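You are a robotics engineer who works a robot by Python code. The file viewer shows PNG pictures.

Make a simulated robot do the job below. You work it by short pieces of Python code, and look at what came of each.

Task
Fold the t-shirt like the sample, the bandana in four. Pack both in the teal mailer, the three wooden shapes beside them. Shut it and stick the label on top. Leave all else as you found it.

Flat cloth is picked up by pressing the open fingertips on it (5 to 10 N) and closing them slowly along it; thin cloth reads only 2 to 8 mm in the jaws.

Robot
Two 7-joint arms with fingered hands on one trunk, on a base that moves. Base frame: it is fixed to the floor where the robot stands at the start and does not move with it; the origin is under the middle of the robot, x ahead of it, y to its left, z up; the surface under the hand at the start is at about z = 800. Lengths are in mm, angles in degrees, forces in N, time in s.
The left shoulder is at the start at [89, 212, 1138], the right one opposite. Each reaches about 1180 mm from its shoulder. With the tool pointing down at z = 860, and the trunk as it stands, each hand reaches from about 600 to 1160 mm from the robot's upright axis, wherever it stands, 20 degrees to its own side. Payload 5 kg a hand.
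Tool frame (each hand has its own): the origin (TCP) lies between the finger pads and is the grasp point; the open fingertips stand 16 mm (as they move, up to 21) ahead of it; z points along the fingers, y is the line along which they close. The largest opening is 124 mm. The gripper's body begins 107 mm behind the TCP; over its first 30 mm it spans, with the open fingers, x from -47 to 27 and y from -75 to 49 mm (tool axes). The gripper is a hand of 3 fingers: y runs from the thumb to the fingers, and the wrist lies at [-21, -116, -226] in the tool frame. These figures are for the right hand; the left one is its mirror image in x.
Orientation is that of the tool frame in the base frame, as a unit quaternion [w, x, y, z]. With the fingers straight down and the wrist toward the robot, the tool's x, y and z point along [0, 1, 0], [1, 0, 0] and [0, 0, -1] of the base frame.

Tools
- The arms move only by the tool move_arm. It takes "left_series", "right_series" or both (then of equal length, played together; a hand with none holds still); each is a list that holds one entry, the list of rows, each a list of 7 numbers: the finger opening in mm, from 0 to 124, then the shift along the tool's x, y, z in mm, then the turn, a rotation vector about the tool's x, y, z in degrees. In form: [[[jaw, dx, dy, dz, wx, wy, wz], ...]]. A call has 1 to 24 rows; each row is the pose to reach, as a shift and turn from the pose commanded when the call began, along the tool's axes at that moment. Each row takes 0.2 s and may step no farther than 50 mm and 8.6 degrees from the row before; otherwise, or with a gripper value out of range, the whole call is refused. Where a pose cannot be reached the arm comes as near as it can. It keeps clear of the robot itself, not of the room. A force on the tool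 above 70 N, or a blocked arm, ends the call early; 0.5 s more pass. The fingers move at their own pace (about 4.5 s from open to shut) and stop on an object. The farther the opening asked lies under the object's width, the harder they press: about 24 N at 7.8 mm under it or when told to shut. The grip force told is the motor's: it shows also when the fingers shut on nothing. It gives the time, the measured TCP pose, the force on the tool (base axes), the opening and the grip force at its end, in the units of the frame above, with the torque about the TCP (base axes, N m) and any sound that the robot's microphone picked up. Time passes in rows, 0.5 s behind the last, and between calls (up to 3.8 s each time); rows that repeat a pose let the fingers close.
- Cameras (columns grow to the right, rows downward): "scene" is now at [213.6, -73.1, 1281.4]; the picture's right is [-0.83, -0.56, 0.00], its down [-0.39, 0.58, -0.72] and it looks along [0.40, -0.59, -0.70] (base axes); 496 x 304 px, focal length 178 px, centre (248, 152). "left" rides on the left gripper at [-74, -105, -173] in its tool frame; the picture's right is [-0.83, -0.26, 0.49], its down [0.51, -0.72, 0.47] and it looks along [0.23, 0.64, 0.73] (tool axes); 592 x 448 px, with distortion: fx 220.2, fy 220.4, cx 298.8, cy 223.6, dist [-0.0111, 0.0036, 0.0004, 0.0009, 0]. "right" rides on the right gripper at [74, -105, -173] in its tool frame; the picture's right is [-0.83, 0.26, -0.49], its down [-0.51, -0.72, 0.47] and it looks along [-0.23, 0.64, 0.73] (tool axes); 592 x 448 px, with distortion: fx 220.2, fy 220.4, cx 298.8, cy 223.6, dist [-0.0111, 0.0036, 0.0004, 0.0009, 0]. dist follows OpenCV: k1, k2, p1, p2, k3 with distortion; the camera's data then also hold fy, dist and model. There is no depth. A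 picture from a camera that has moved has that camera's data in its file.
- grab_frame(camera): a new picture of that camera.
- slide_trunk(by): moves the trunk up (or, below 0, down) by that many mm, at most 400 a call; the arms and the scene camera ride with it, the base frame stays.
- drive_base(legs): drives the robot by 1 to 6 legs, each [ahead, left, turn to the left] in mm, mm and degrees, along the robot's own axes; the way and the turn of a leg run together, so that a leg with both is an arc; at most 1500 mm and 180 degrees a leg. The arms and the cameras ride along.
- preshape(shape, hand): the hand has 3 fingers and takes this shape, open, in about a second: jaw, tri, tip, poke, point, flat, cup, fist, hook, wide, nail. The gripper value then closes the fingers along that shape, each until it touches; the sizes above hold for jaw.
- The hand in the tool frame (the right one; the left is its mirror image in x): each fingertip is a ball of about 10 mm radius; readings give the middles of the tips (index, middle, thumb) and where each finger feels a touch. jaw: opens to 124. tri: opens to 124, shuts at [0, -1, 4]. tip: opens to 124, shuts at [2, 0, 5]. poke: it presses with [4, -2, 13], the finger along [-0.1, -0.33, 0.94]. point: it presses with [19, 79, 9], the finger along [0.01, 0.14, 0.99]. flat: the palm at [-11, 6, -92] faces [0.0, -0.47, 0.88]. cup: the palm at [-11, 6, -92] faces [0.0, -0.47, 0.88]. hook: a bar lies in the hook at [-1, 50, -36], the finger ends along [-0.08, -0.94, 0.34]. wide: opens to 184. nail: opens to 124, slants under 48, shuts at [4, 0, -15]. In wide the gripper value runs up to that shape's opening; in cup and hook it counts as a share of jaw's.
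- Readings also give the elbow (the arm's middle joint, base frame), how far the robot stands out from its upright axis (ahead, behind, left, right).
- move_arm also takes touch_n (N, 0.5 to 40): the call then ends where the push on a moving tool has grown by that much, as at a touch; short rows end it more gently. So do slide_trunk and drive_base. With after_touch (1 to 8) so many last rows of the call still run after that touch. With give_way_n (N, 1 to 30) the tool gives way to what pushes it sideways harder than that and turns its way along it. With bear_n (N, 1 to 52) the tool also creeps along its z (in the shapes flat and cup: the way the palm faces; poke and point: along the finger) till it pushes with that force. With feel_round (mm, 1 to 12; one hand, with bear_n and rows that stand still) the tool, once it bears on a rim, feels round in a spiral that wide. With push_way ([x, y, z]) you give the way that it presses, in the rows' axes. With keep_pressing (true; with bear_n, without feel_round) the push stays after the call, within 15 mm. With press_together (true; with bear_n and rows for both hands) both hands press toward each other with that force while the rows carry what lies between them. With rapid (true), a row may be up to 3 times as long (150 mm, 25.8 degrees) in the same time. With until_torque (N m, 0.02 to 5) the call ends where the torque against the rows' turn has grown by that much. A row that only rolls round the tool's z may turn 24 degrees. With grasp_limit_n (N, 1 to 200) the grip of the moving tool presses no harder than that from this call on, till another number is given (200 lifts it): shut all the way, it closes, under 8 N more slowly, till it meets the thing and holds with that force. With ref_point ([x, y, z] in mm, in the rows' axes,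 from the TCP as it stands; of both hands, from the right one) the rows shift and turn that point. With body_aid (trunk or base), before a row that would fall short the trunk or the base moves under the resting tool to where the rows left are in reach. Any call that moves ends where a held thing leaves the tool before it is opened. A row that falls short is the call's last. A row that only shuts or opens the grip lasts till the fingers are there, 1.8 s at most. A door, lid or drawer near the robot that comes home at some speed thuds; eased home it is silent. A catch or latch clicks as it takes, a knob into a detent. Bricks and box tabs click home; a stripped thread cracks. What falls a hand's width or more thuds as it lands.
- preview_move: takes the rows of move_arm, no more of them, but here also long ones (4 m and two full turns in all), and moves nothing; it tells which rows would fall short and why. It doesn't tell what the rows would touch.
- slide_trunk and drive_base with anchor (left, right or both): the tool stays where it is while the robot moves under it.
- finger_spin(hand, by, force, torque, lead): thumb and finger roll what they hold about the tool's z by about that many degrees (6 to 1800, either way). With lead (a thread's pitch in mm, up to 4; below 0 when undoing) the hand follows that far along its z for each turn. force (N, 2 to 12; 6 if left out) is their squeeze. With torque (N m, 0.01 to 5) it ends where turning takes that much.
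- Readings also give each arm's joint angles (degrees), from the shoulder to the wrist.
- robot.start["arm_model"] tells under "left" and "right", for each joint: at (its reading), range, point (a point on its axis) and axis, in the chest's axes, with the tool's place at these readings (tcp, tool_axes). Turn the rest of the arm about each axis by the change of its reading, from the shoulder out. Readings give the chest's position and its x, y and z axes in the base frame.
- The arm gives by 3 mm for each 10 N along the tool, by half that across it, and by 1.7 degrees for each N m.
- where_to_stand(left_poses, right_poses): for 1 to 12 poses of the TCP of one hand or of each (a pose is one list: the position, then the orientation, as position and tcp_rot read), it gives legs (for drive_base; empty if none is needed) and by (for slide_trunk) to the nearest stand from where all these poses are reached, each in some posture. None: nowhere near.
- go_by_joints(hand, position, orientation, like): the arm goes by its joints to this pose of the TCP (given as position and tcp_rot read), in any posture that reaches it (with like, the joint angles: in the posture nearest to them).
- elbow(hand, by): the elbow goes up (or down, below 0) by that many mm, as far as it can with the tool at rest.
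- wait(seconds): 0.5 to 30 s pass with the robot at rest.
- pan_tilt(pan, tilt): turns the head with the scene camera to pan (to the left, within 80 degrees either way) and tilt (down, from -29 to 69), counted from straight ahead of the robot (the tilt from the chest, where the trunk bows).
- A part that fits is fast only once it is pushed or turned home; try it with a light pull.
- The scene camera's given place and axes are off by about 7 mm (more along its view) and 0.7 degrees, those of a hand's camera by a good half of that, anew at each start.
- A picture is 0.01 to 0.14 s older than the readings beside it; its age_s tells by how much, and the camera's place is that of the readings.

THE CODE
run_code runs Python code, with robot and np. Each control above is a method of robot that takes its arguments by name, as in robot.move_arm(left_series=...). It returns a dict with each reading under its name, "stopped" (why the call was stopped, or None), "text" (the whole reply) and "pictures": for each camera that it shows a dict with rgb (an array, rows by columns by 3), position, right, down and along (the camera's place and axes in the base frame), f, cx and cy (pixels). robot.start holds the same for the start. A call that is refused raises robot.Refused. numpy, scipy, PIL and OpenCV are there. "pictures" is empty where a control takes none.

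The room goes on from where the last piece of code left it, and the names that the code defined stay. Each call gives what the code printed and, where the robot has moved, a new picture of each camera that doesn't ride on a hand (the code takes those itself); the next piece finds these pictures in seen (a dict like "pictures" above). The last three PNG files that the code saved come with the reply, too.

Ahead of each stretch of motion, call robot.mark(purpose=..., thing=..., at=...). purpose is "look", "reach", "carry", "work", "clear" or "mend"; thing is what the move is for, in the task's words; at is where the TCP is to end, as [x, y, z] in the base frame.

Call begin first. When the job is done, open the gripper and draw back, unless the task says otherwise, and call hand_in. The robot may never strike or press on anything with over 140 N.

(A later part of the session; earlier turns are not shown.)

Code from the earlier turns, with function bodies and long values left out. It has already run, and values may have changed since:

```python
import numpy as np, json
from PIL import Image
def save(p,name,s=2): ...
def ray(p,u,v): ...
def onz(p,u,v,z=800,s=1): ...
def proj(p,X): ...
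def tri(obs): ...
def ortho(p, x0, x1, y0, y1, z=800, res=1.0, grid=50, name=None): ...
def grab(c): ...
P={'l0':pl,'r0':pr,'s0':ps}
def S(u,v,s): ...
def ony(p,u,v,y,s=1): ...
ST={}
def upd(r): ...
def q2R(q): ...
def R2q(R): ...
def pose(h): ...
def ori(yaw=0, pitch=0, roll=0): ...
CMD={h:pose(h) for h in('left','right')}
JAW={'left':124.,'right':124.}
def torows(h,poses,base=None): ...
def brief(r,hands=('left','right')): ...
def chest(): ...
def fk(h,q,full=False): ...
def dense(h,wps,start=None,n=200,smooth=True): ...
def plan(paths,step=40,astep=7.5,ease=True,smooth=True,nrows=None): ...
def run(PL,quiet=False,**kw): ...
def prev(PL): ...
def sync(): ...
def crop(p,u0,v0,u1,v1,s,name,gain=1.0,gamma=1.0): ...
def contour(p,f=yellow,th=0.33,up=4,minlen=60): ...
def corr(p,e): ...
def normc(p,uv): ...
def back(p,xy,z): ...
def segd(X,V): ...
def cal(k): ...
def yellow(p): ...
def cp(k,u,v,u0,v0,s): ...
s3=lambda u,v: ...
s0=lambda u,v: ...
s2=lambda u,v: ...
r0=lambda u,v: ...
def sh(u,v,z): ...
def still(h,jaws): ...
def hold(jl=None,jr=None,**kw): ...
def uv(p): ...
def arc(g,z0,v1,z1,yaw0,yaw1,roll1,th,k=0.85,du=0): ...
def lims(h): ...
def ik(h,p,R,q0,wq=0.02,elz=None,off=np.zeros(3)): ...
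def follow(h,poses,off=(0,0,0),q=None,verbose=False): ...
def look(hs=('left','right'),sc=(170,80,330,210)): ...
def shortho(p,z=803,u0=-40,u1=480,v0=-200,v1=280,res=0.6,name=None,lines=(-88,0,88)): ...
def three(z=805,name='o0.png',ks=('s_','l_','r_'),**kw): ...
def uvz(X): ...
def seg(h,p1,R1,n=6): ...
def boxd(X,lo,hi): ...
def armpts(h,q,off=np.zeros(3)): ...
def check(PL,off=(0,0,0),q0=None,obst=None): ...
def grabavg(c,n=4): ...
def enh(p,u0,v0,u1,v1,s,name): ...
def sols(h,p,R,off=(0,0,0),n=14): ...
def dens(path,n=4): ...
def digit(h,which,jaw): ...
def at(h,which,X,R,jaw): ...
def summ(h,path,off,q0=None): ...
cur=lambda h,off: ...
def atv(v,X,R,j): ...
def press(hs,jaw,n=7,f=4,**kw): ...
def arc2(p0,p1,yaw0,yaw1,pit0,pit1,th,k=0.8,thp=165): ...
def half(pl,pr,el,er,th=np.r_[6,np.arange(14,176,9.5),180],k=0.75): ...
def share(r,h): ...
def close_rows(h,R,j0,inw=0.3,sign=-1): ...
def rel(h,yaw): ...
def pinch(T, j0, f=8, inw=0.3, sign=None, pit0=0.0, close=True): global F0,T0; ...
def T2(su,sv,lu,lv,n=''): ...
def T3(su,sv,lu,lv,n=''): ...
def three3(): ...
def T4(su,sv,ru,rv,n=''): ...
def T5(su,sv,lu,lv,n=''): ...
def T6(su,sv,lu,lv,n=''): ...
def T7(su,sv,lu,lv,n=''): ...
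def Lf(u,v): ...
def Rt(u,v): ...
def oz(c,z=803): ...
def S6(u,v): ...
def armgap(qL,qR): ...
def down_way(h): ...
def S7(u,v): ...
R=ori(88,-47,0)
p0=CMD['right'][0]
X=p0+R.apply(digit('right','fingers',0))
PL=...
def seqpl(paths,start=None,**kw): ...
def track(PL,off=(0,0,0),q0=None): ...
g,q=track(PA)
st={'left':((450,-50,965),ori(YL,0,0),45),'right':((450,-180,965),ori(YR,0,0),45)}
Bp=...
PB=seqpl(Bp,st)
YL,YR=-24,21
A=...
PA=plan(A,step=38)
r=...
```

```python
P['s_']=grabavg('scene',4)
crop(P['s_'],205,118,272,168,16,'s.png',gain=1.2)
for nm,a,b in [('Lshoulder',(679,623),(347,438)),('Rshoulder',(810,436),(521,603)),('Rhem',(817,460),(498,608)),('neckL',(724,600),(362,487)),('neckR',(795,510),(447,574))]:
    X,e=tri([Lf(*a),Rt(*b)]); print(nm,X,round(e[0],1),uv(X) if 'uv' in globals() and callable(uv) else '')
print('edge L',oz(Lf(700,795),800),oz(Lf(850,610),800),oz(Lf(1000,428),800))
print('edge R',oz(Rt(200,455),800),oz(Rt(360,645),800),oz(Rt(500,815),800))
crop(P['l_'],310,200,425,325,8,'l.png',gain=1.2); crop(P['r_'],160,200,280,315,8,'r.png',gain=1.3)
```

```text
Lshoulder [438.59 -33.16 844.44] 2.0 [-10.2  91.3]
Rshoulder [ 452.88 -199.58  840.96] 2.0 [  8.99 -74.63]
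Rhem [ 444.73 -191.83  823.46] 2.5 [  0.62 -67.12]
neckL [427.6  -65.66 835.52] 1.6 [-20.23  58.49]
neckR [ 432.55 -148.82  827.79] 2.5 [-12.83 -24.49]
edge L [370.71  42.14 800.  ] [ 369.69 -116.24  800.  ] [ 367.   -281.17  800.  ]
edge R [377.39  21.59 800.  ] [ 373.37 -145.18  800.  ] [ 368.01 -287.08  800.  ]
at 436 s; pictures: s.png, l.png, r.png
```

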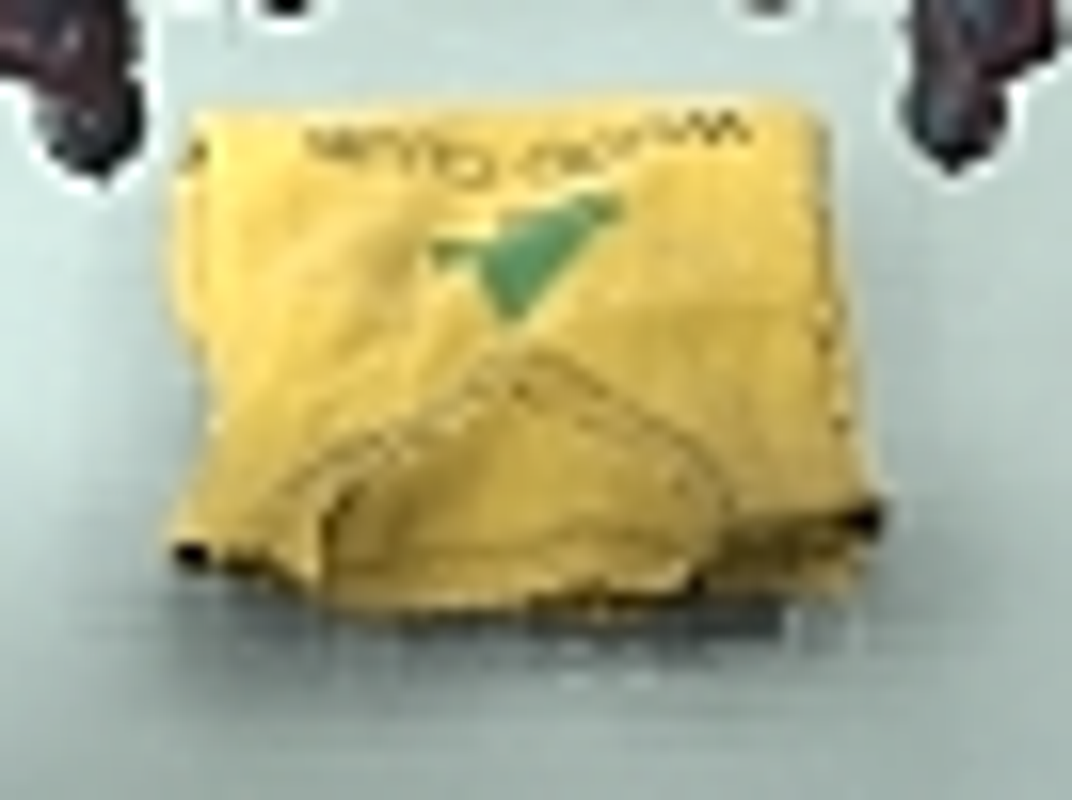

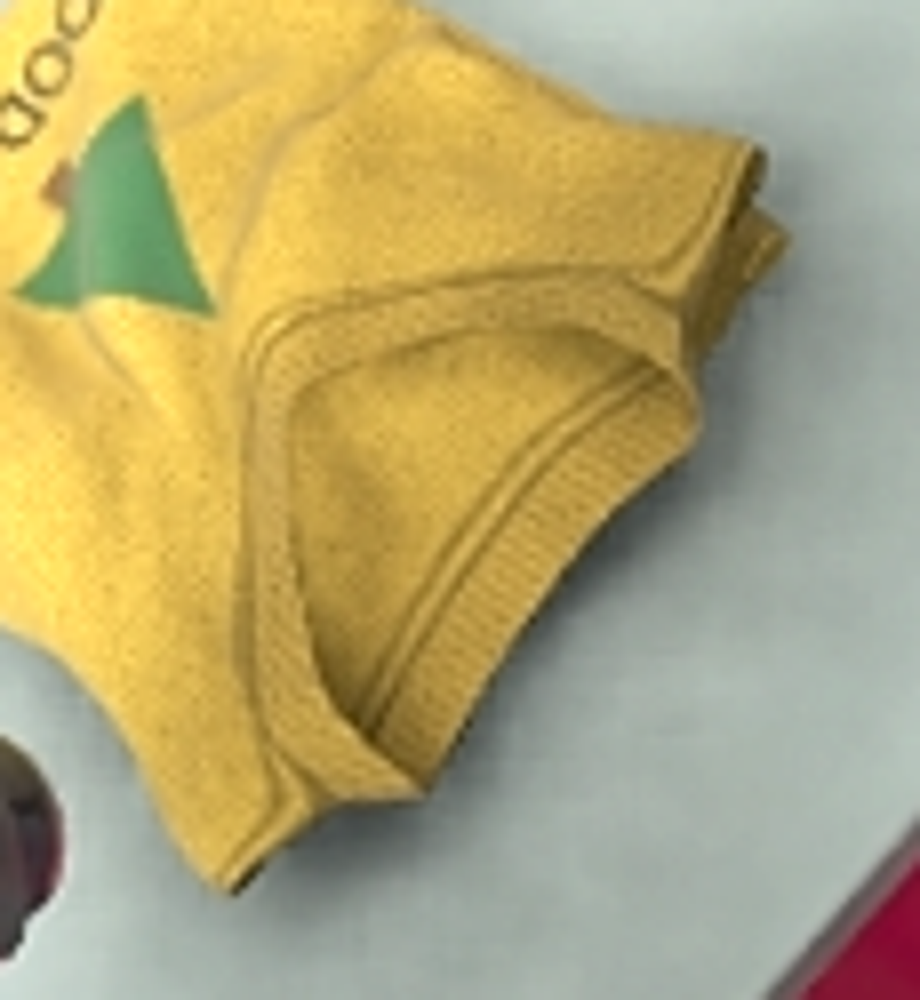

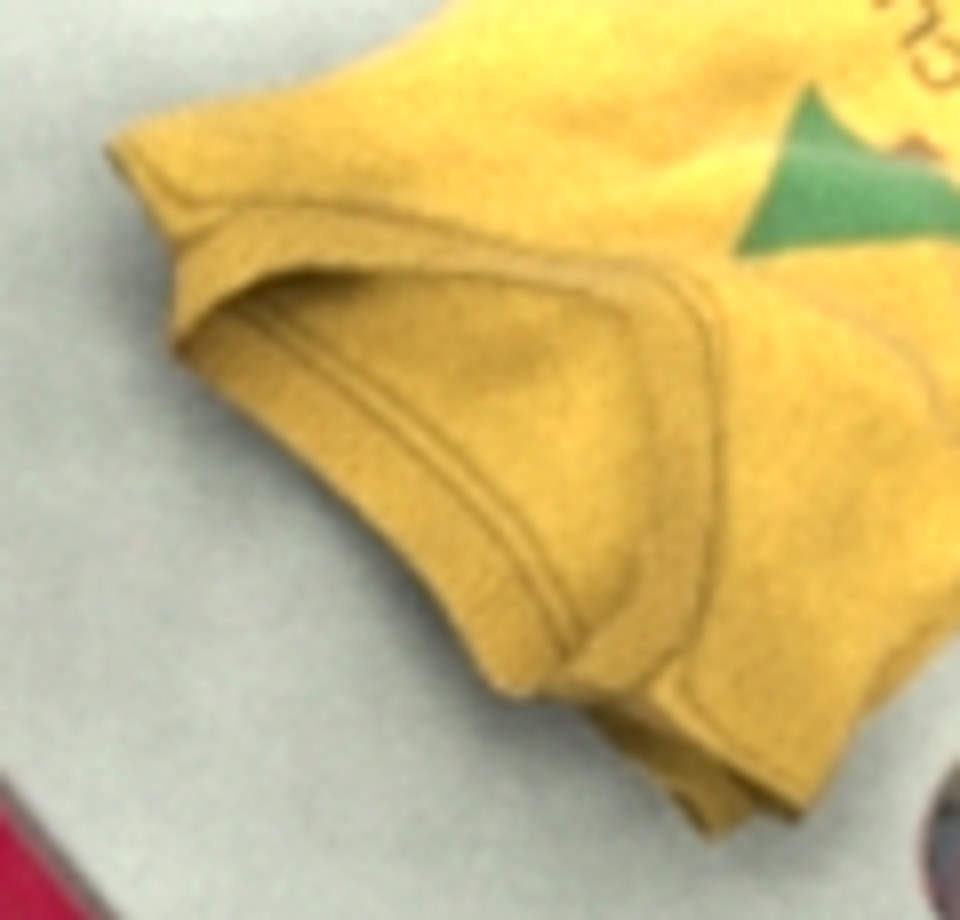

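```python
YL,YR=-28,25
FL=sh(48,70,0); FR=sh(47,-44,0); print(FL,FR)
YW={'left':YL,'right':YR}; FF={'left':FL,'right':FR}
robot.mark(purpose='reach',thing='t-shirt',at=[460,-37,822])
PL=plan({h:[at(h,'fingers',FF[h]+[0,0,842],ori(YW[h],0,0),62)] for h in YW},step=28)
g,q=track(PL); print('gap',g)
st={h:PL[h][-1] for h in YW}
PB=seqpl({h:[at(h,'fingers',FF[h]+[-66,0,818],ori(YW[h],0,0),62),at(h,'fingers',FF[h]+[-120,0,818],ori(YW[h],40,0),58),at(h,'fingers',FF[h]+[-126,0,818],ori(YW[h],40,0),0),at(h,'fingers',FF[h]+[-40,0,1100],ori(YW[h],30,0),0)] for h in YW},st)
print('gap',track(PB,q0=q)[0]); ok=check(PB,q0=q)
if check(PL) and ok:
    r=run(PL,quiet=True)
    r=run({h:[(CMD[h][0],CMD[h][1],62)]*9 for h in YW},bear_n=4.5)
    for h in YW: p,R=pose(h); print(h,[ (p+R.apply(t)).round(1) for t in r[h+'_fingertips']])
    P['l_']=grab('left'); P['r_']=grab('right')
    crop(P['l_'],200,170,480,420,4,'l.png',gain=1.2); crop(P['r_'],120,170,400,420,4,'r.png',gain=1.3)
```

```text
[496.14 -56.17   0.  ] [ 491.77 -170.09    0.  ]
gap 36.78094139936849
gap 54.46747556964594
left ik err 0.0 margin 12.4 table (60, 13, 7) {'lid': (415, 13, 0), 'box': (348, 13, 1), 'wingL': (351, 13, 0), 'wingR': (759, 13, 0), 'post': (1681, 11, 1)} q [117.62  52.1  -69.26 122.88  47.47 -56.7   51.32] elbow [  92.11  453.13 1115.77]
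right ik err 0.0 margin 10.9 table (62, 13, 6) {'lid': (303, 13, 0), 'box': (128, 6, 0), 'wingL': (250, 13, 0), 'wingR': (459, 4, 0), 'post': (968, 3, 6)} q [113.87  50.11 -64.68 124.49  43.8  -63.18  53.55] elbow [ 107.25 -673.44 1096.06]
left ik err 0.0 margin 33.5 table (112, 13, 5) {'lid': (407, 13, 0), 'box': (350, 13, 5), 'wingL': (341, 13, 3), 'wingR': (752, 13, 0), 'post': (1679, 11, 0)} q [110.24  44.57 -80.85 108.08  58.44 -62.61  39.29] elbow [ 129.46  406.9  1057.57]
right ik err 0.0 margin 32.2 table (112, 13, 5) {'lid': (290, 12, 5), 'box': (125, 6, 5), 'wingL': (236, 13, 4), 'wingR': (449, 4, 0), 'post': (1045, 3, 2)} q [105.89  43.65 -75.58 109.55  54.45 -67.58  42.57] elbow [ 132.87 -632.09 1032.85]
t 439.6 stopped: None
  left [458.3, -40.8, 831.1] F [-0.2, -0.1, 0.8] open 59.4 grip 0.0 J [108.8, 44.5, -81.0, 107.7, 57.1, -61.6, 39.2] elb [128.0, 406.0, 1049.9]
  right [453.0, -184.2, 830.9] F [-0.2, 0.1, 0.4] open 60.8 grip 0.0 J [104.5, 43.5, -75.8, 109.2, 53.0, -66.9, 42.9] elb [131.0, -630.8, 1024.9]
  > left joints allow a turn about the tool's z of: [200.0, -140.0]
  > right joints allow a turn about the tool's z of: [130.0, -200.0]
  > stops so far: 1
left [array([490.7, -66.7, 826.7]), array([500.5, -46.2, 825.8]), array([422.7, -21.2, 826.9])]
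right [array([ 485. , -159.8,  825.8]), array([ 496.4, -182.1,  826. ]), array([ 415.4, -202.2,  827.4])]
at 440 s; pictures: scene, l.png, r.png
```

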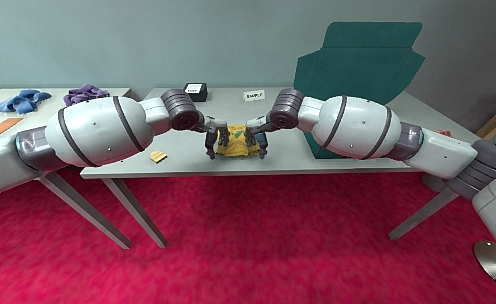

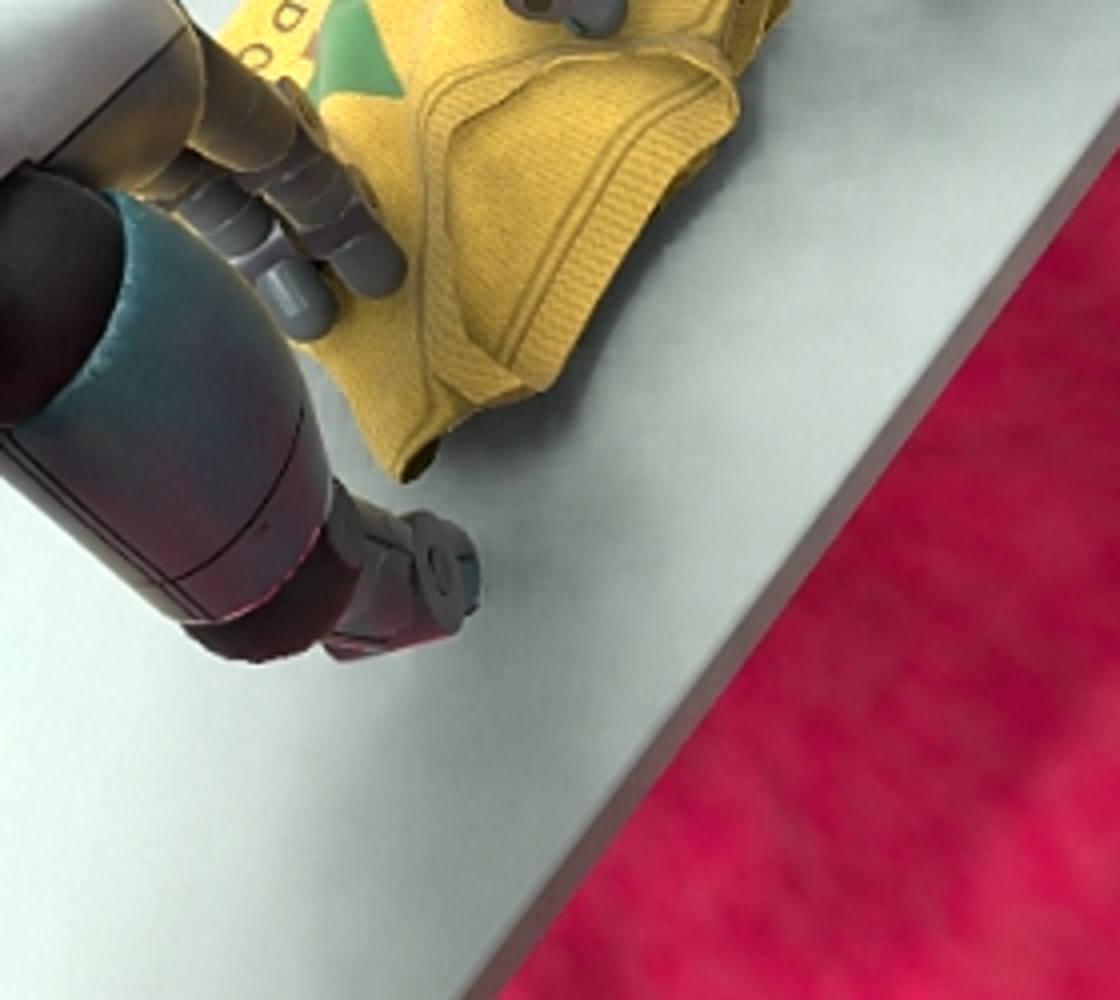

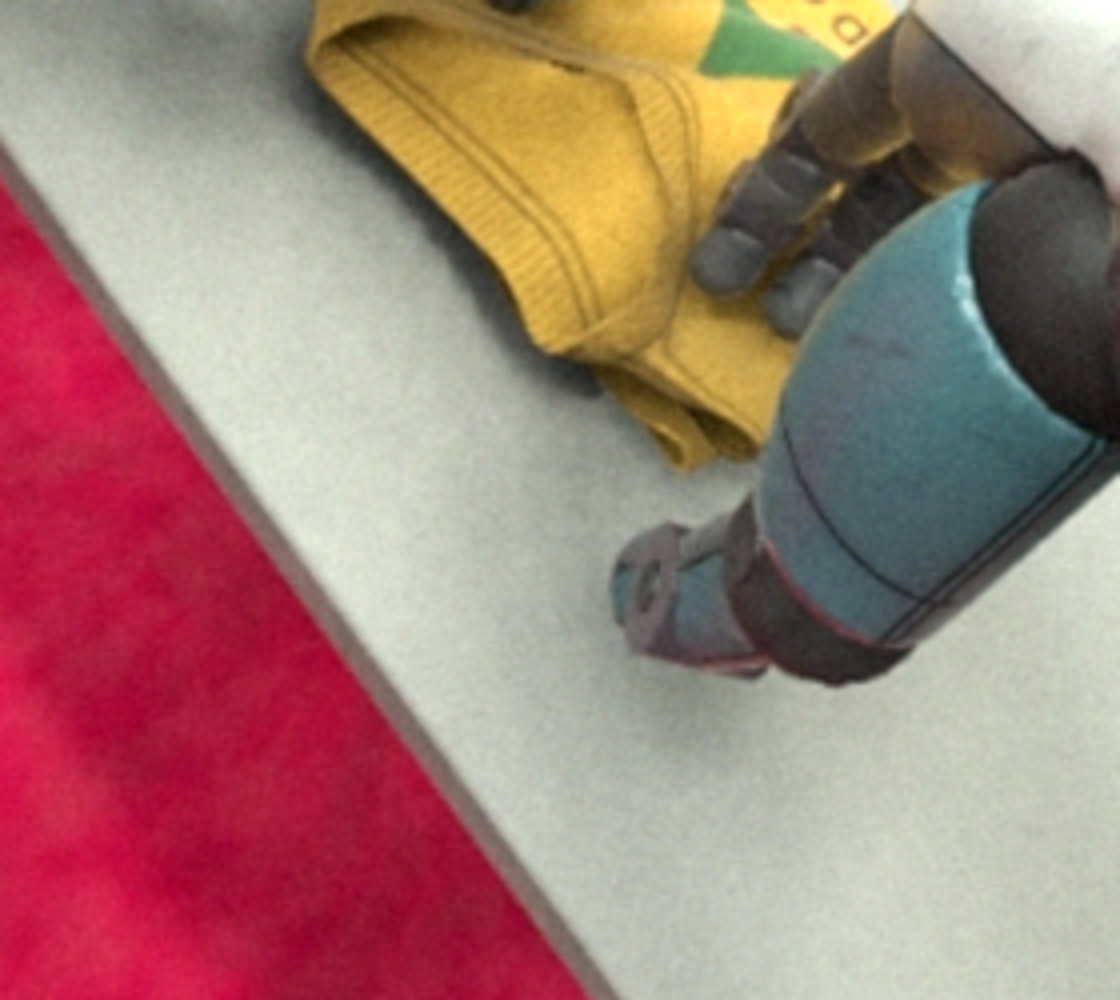

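```python
r=run({h:[(CMD[h][0],CMD[h][1],62)]*7 for h in YW},bear_n=4.5)
Z={}
for h in YW: p,R=pose(h); Z[h]=(p+R.apply(digit(h,'fingers',62)))[2]
print(Z)
if all(r[h+'_wrist_force'][2]>3 for h in YW) and not r['stopped']:
    robot.mark(purpose='work',thing='t-shirt',at=[350,-40,795])
    seq=[(-6,0),(-18,0),(-32,0),(-46,0),(-60,0),(-72,2),(-82,7),(-91,13),(-99,19),(-106,25),(-112,31),(-116,36),(-118,40)]
    r=run({h:[at(h,'fingers',FF[h]+[dx,0,Z[h]],ori(YW[h],pt,0),62) for dx,pt in seq] for h in YW},bear_n=4.5,push_way=[0,0,1])
    for h in YW: p,R=pose(h); print(h,[ (p+R.apply(t)).round(1) for t in r[h+'_fingertips']])
P['l_']=grab('left'); P['r_']=grab('right')
crop(P['l_'],200,110,500,380,4,'l.png',gain=1.4); crop(P['r_'],100,110,400,380,4,'r.png',gain=1.5)
```

```text
t 441.7 stopped: None
  left [458.9, -40.9, 824.6] F [0.1, -0.1, 1.2] open 59.6 grip 0.0 J [108.2, 44.4, -81.1, 107.5, 56.5, -61.2, 39.2] elb [127.0, 404.8, 1045.9]
  right [452.6, -184.3, 821.9] F [-0.3, 0.0, 2.5] open 61.6 grip 0.1 J [103.7, 43.5, -76.0, 109.1, 52.1, -66.2, 43.0] elb [128.8, -630.9, 1019.9]
  > left joints allow a turn about the tool's z of: [200.0, -140.0]
  > right joints allow a turn about the tool's z of: [130.0, -200.0]
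  > stops so far: 1
{'left': np.float64(819.9479752809236), 'right': np.float64(817.2642558274953)}
at 442 s; pictures: scene, l.png, r.png
```

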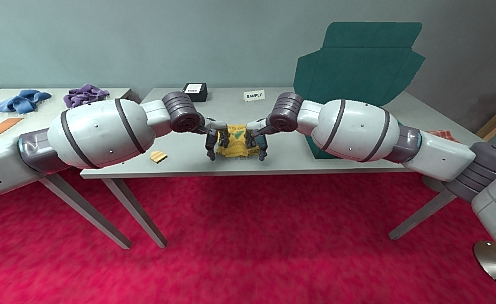

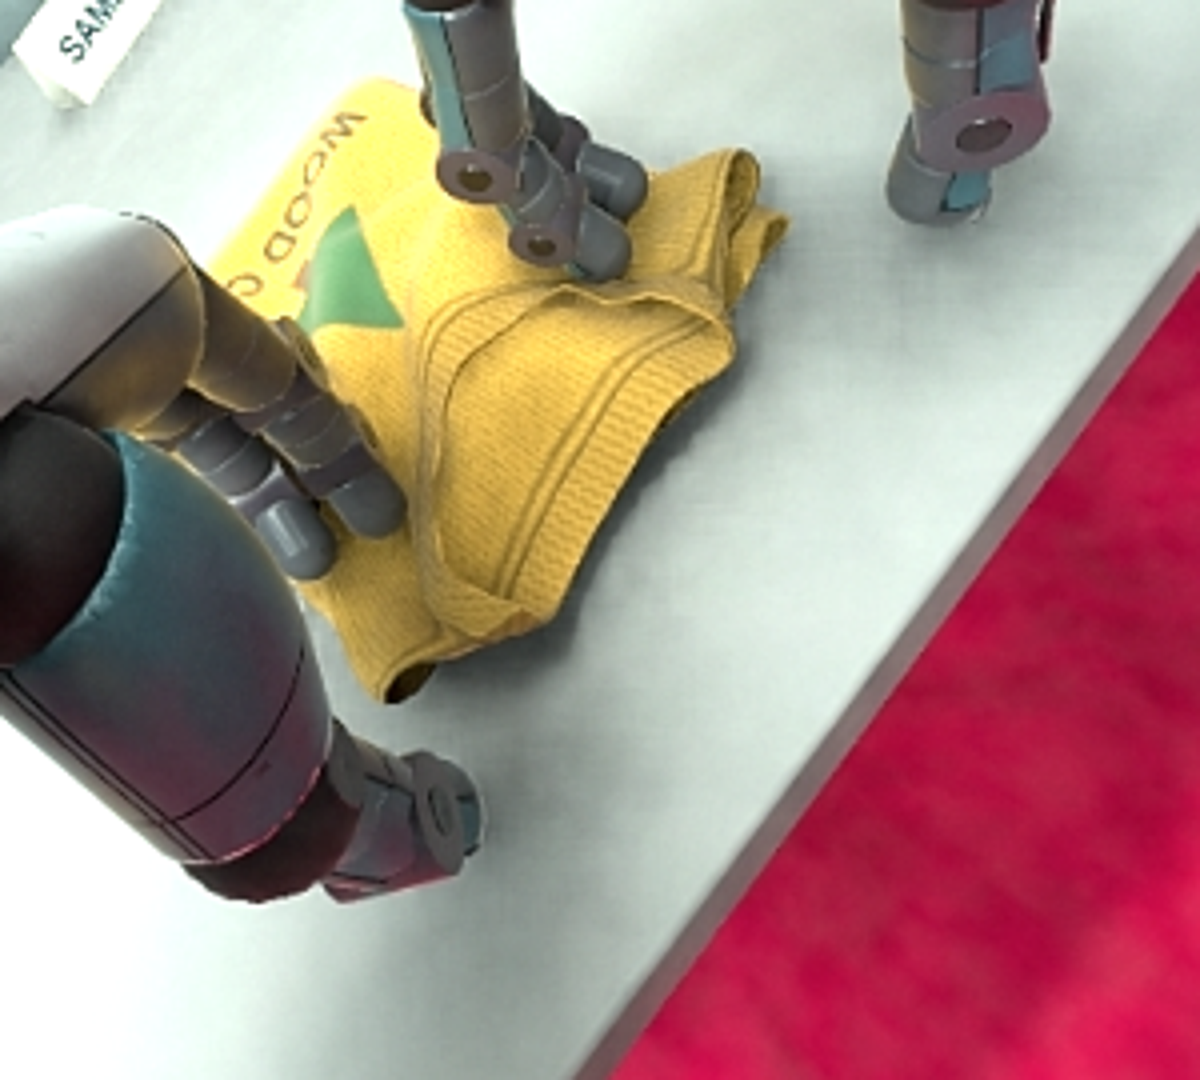

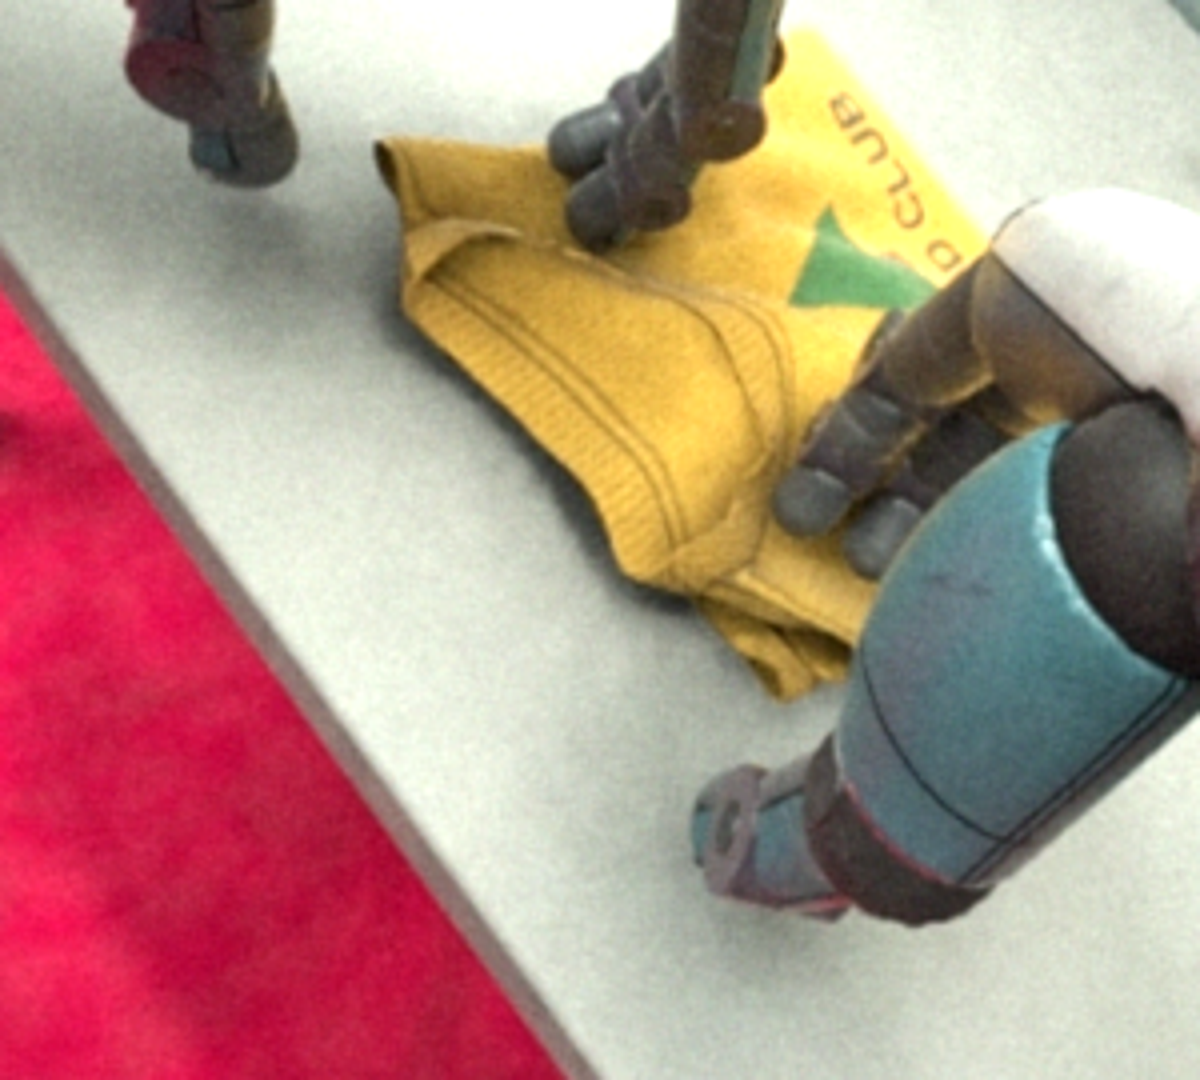

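```python
robot.mark(purpose='work',thing='t-shirt',at=[350,-40,795])
seq=[(0,0)]*5+[(-5,0),(-17,0),(-31,0),(-45,0),(-59,0),(-72,1),(-82,6),(-91,12),(-99,18),(-106,24),(-112,30),(-116,35),(-118,40)]
r=run({h:[at(h,'fingers',FF[h]+[dx,0,Z[h]],ori(YW[h],pt,0),62) for dx,pt in seq] for h in YW},bear_n=5,push_way=[0,0,1])
for h in YW: p,R=pose(h); print(h,[ (p+R.apply(t)).round(1) for t in r[h+'_fingertips']])
P['l_']=grab('left'); P['r_']=grab('right')
crop(P['l_'],200,110,500,380,4,'l.png',gain=1.4); crop(P['r_'],100,110,400,380,4,'r.png',gain=1.5)
```

```text
t 446.0 stopped: None
  left [345.7, -43.1, 792.7] F [0.1, -0.1, 1.0] open 62.2 grip 0.1 J [71.8, 57.9, -68.8, 130.8, -17.1, -41.5, 77.4] elb [-42.9, 482.0, 923.1]
  right [341.7, -181.4, 792.2] F [-0.4, -0.4, 2.0] open 61.9 grip 0.1 J [70.1, 56.0, -68.0, 132.1, -18.0, -47.1, 76.7] elb [-35.9, -706.2, 907.9]
  > left joints allow a turn about the tool's z of: [290.0, -140.0]
  > right joints allow a turn about the tool's z of: [140.0, -90.0]
  > stops so far: 1
left [array([371.6, -65.2, 815.7]), array([382.1, -46. , 816.1]), array([319.3, -29.3, 763.2])]
right [array([ 369. , -159.2,  814.3]), array([ 379.4, -180.9,  814.5]), array([ 314.9, -194.5,  762.8])]
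at 446 s; pictures: scene, l.png, r.png
```

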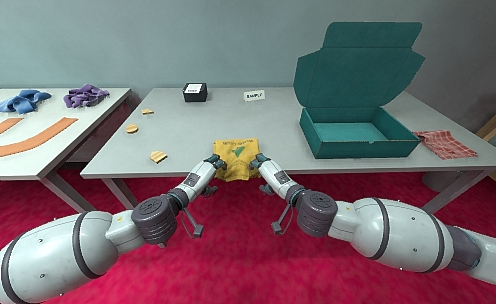

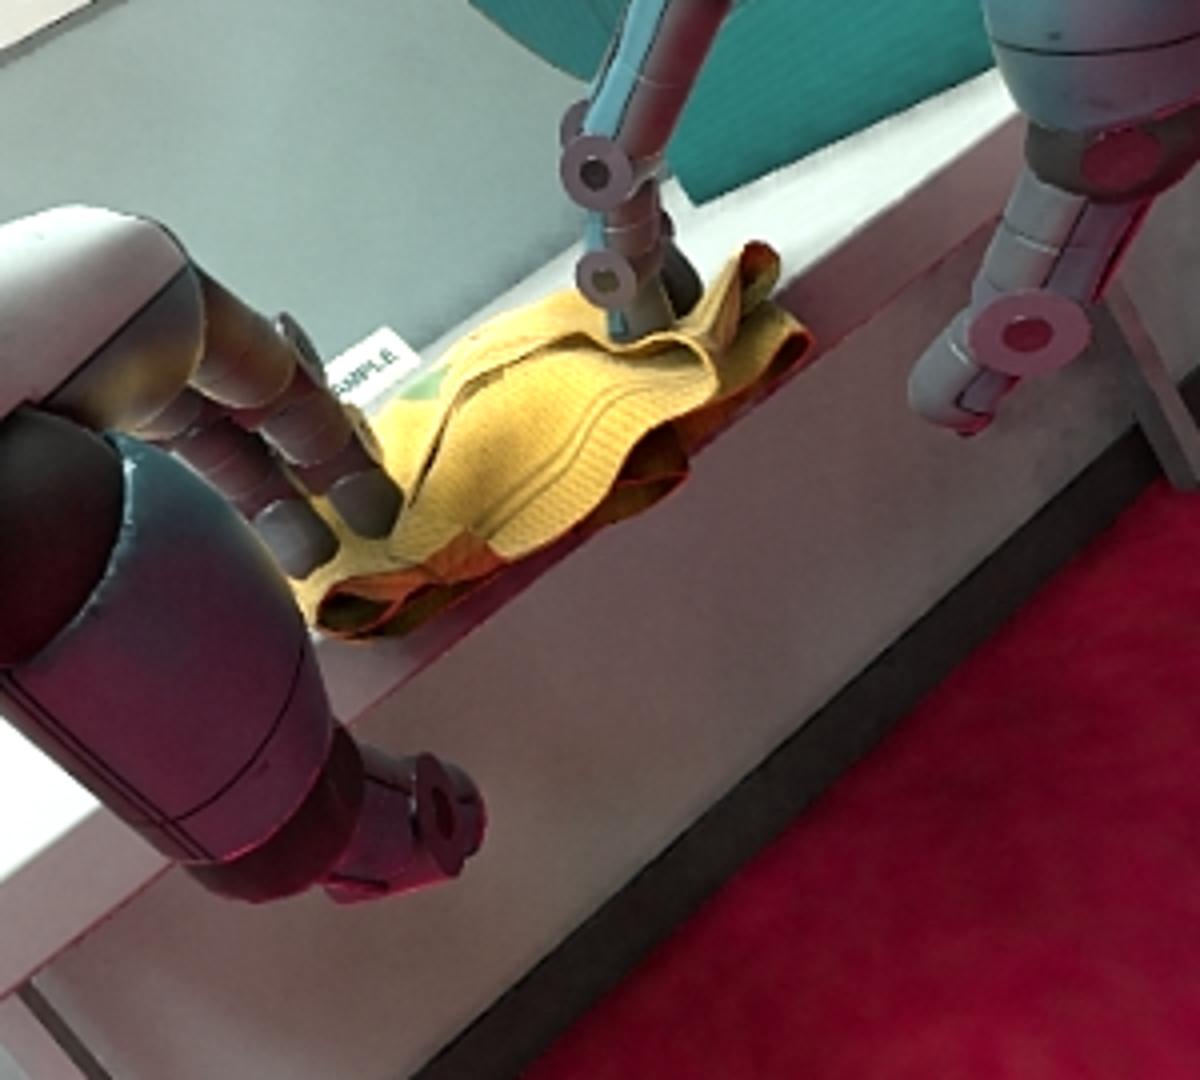

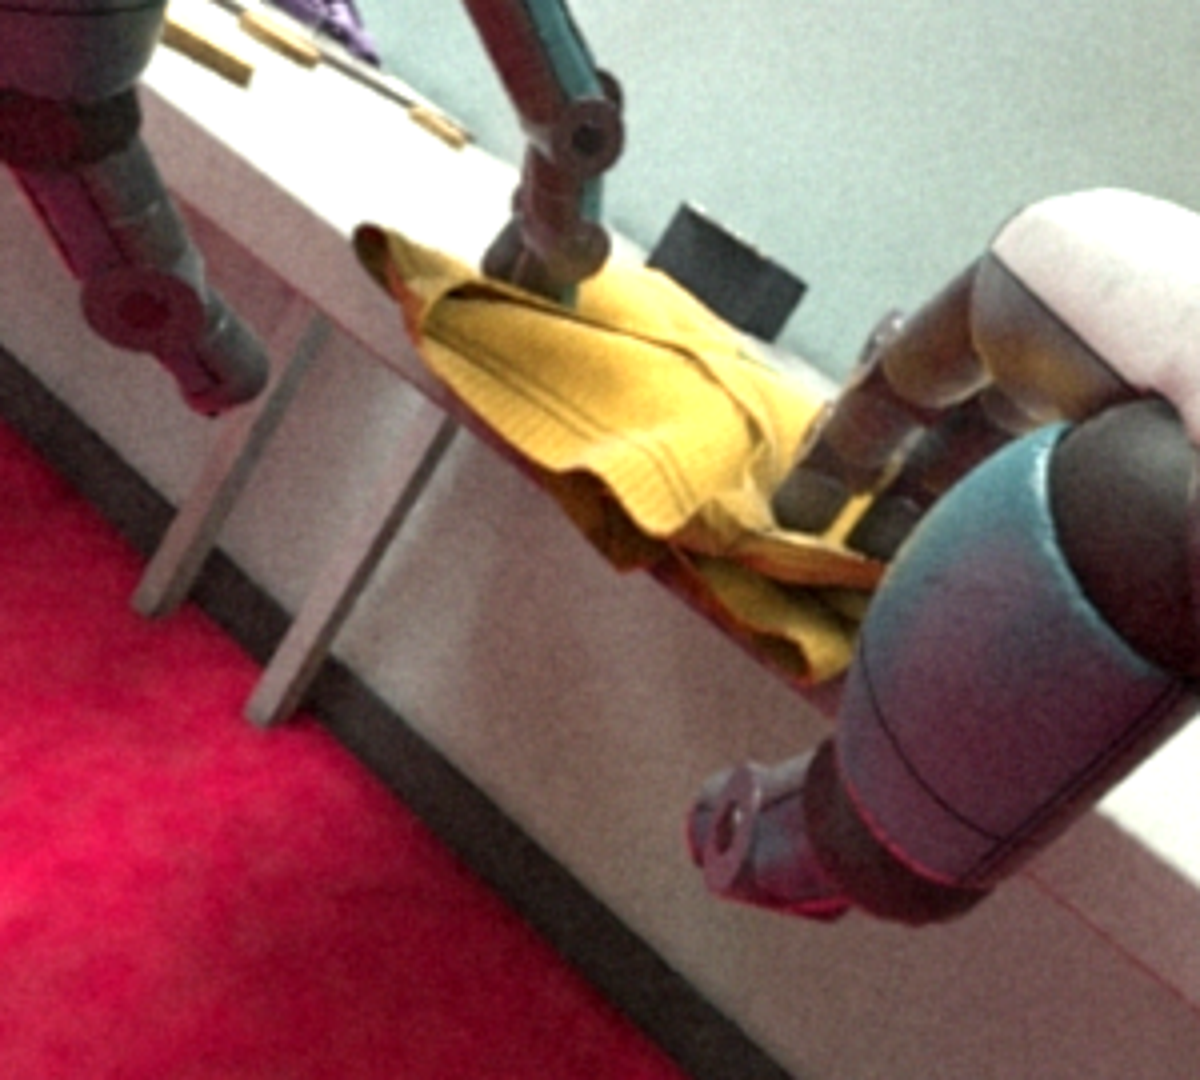

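```python
js=[57,52,47,42,37,32,27,22,17,13,9,5,0,0,0]
dx=[-118]*6+[-119,-120,-122,-124,-126,-127,-127,-127,-127]
ZF={'left':816,'right':814.5}
r=run({h:[at(h,'fingers',FF[h]+[d,0,ZF[h]+(1.5 if j<15 else 0)],ori(YW[h],40,0),j) for d,j in zip(dx,js)] for h in YW})
if not r['stopped']:
    robot.mark(purpose='carry',thing='t-shirt',at=[455,-490,855])
    r=run(plan({h:[(CMD[h][0]+[2,0,25],CMD[h][1],0),(CMD[h][0]+[22,0,85],ori(YW[h],38,0),0)] for h in YW},step=22))
P['l_']=grab('left'); P['r_']=grab('right')
crop(P['l_'],200,110,560,420,3,'l.png',gain=1.4); crop(P['r_'],40,110,400,420,3,'r.png',gain=1.5)
```

```text
t 449.8 stopped: None
  left [358.4, -55.2, 815.2] F [0.0, -0.4, 1.2] open 4.8 grip 24.3 J [75.0, 56.4, -68.7, 130.8, -12.5, -42.5, 74.6] elb [-25.0, 475.1, 927.0]
  right [353.7, -171.0, 814.4] F [-0.4, 0.2, 4.0] open 0.0 grip 23.4 J [72.7, 54.6, -67.4, 132.2, -14.2, -48.2, 74.2] elb [-20.1, -699.0, 910.1]
  > left joints allow a turn about the tool's z of: [300.0, -130.0]
  > right joints allow a turn about the tool's z of: [130.0, -90.0]
  > stops so far: 1
t 451.8 stopped: None
  left [380.4, -55.3, 898.9] F [0.0, -0.4, -0.6] open 4.5 grip 24.0 J [88.2, 57.2, -69.8, 132.9, 5.0, -47.0, 68.6] elb [14.1, 479.0, 979.9]
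  right [375.7, -170.6, 898.7] F [-0.1, -0.5, 0.5] open 0.0 grip 23.7 J [84.8, 55.0, -66.8, 134.4, 3.2, -53.1, 68.3] elb [21.9, -700.9, 959.1]
  > left joints allow a turn about the tool's z of: [310.0, -80.0]
  > right joints allow a turn about the tool's z of: [110.0, -60.0]
  > stops so far: 1
at 452 s; pictures: scene, l.png, r.png
```

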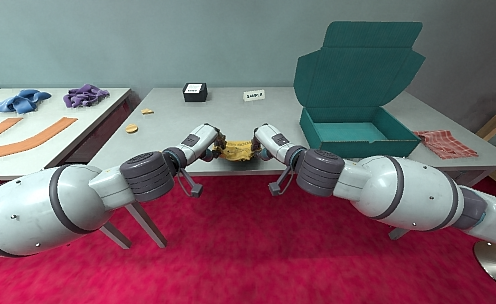

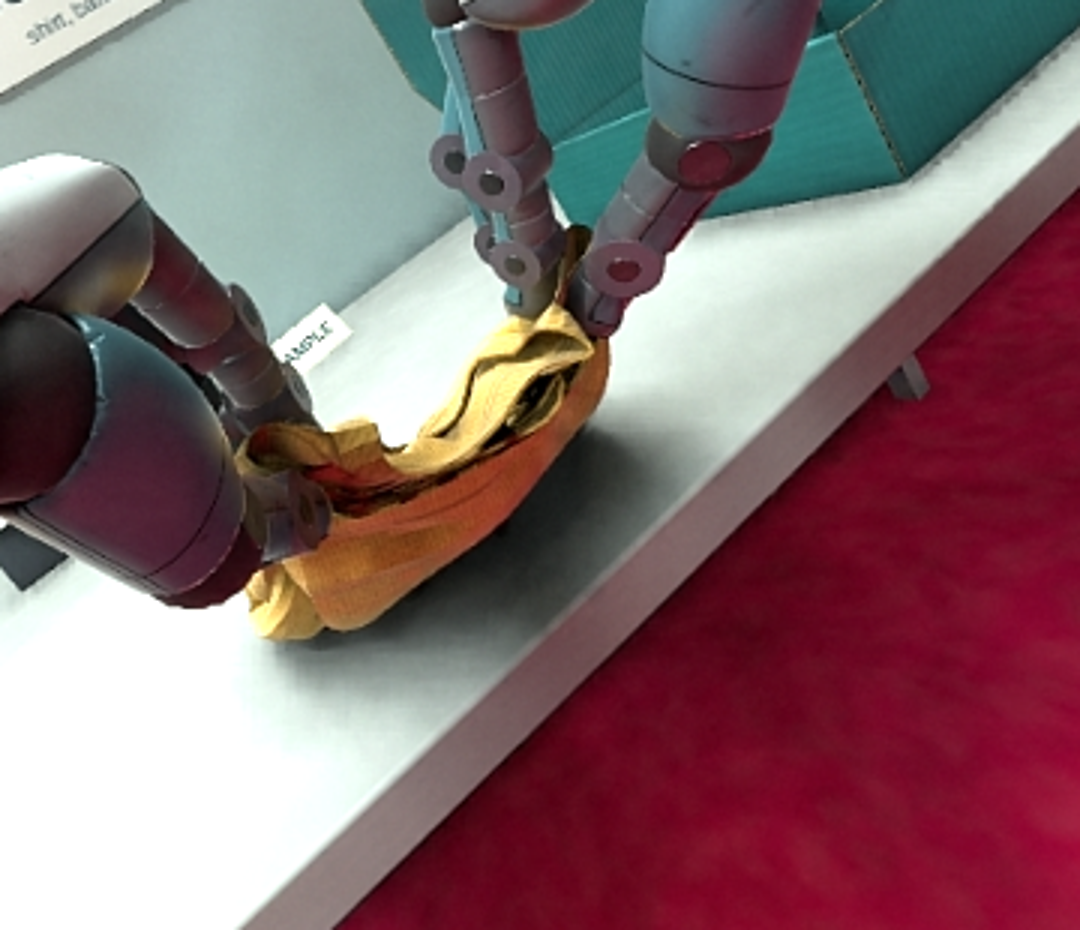

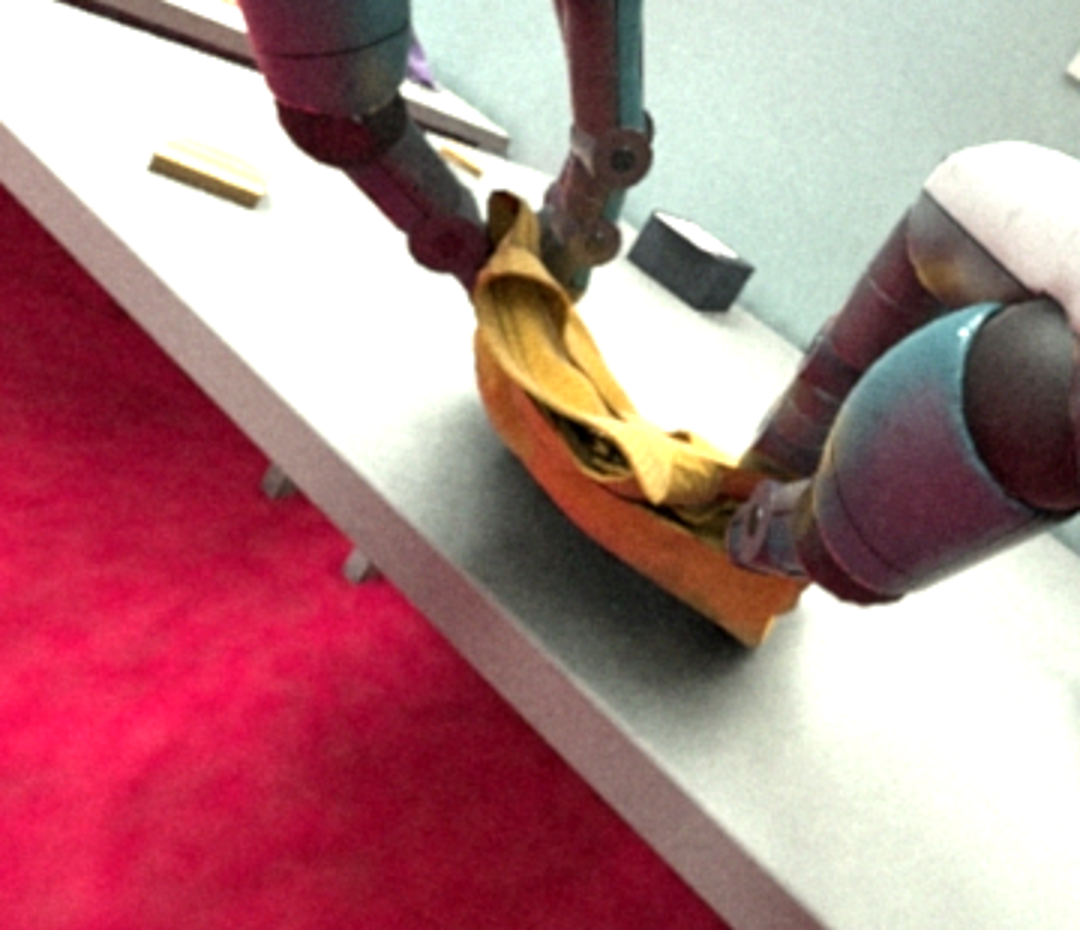

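```python
PL=plan({h:[(CMD[h][0]+[45,0,95],ori(YW[h],36,0),0),(CMD[h][0]+[95,0,190],ori(YW[h],36,0),0)] for h in YW},step=28)
if check(PL):
    r=run(PL)
    if not r['stopped']:
        P['r_']=grab('right'); P['s_']=grab('scene')
        crop(P['s_'],170,60,310,190,7,'s0.png',gain=1.1)
```

```text
left ik err 0.0 margin 11.3 table (164, 12, 0) {'lid': (435, 13, 8), 'box': (379, 13, 0), 'wingL': (375, 13, 8), 'wingR': (779, 13, 8), 'post': (1707, 10, 0)} q [112.72  51.85 -67.86 121.    38.9  -50.61  53.  ] elbow [  90.7   451.33 1089.21]
right ik err 0.0 margin 9.8 table (164, 12, 0) {'lid': (304, 13, 8), 'box': (201, 6, 1), 'wingL': (260, 13, 8), 'wingR': (472, 4, 8), 'post': (975, 3, 0)} q [108.41  49.6  -62.86 122.73  35.09 -57.39  54.29] elbow [ 104.8  -671.32 1064.82]
t 454.6 stopped: None
  left [475.2, -56.1, 1089.7] F [0.0, -0.3, -0.5] open 4.5 grip 23.9 J [112.2, 51.6, -67.4, 120.9, 38.9, -50.8, 52.7] elb [91.0, 450.0, 1087.0]
  right [470.0, -170.3, 1088.1] F [-0.4, -0.3, 0.7] open 0.0 grip 24.5 J [108.3, 49.6, -63.0, 122.8, 34.9, -57.4, 54.5] elb [104.0, -670.9, 1065.1]
  > left joints allow a turn about the tool's z of: [210.0, -120.0]
  > right joints allow a turn about the tool's z of: [120.0, -220.0]
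  > stops so far: 1
at 456 s; pictures: scene, s0.png
```

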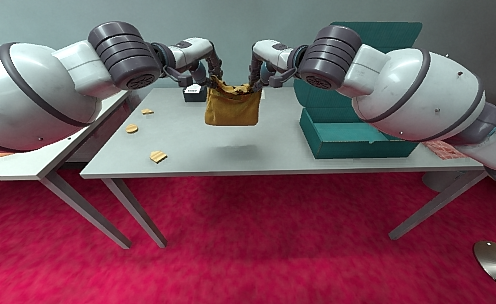

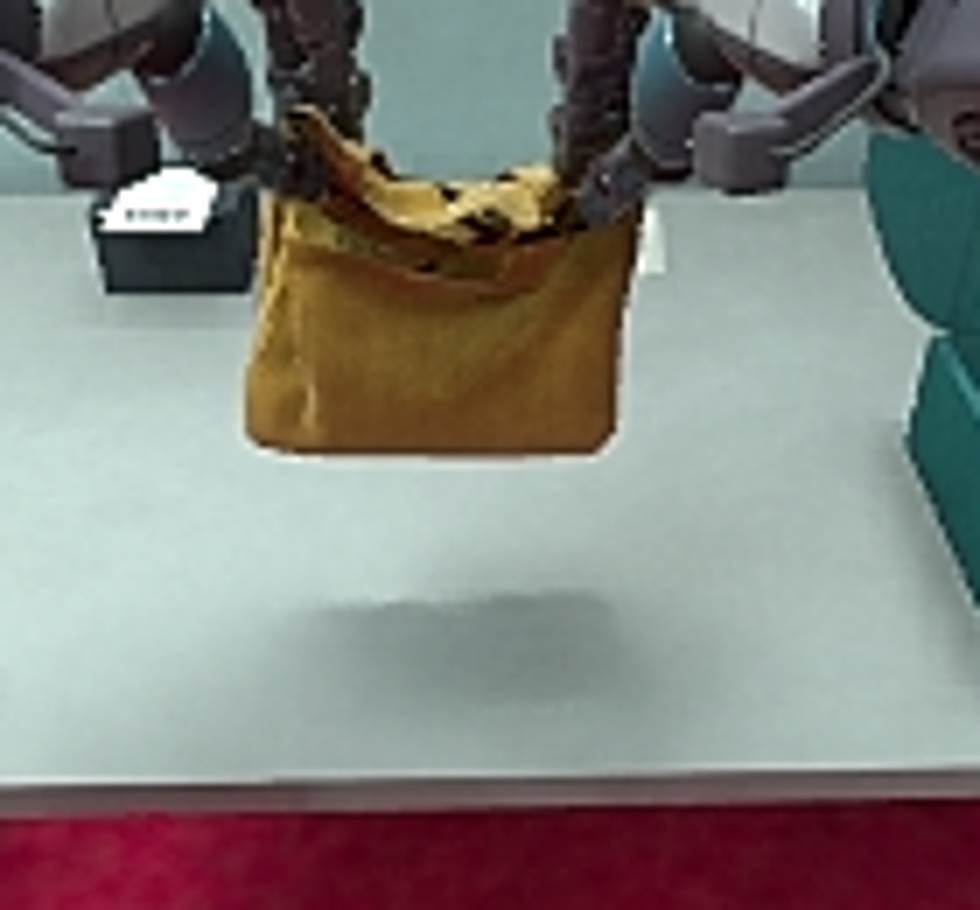

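```python
o,d=ray(cal('s_'),170+430/7,60+455/7)
print([ (o+d*(x-o[0])/d[0]).round() for x in (470,490,510)])
r=upd(robot.drive_base(legs=[[30,-446,0]])); sync(); brief(r,('left','right')); print(r['robot x, y, heading'])
P['l_']=grab('left'); P['r_']=grab('right'); P['s_']=grabavg('scene',2)
save(P['l_'],'l.png'); save(P['r_'],'r.png'); crop(P['s_'],170,50,350,180,6,'s.png',gain=1.2)
```

```text
[array([ 470., -102.,  936.]), array([ 490., -101.,  922.]), array([ 510., -101.,  909.])]
t 462.0 stopped: None
  left [508.5, -493.9, 1089.7] F [-0.1, -0.3, -0.5] open 4.5 grip 23.7 J [112.1, 51.6, -67.3, 120.9, 38.7, -50.7, 52.7] elb [120.9, 8.1, 1087.0]
  right [504.3, -608.5, 1088.4] F [-0.5, -0.1, 0.8] open 0.0 grip 23.9 J [108.2, 49.6, -63.0, 122.8, 34.7, -57.3, 54.5] elb [142.9, -1113.1, 1065.0]
  > stops so far: 1
[-281.8, -560.8, 0.8]
at 462 s; pictures: scene, l.png, r.png, s.png
```

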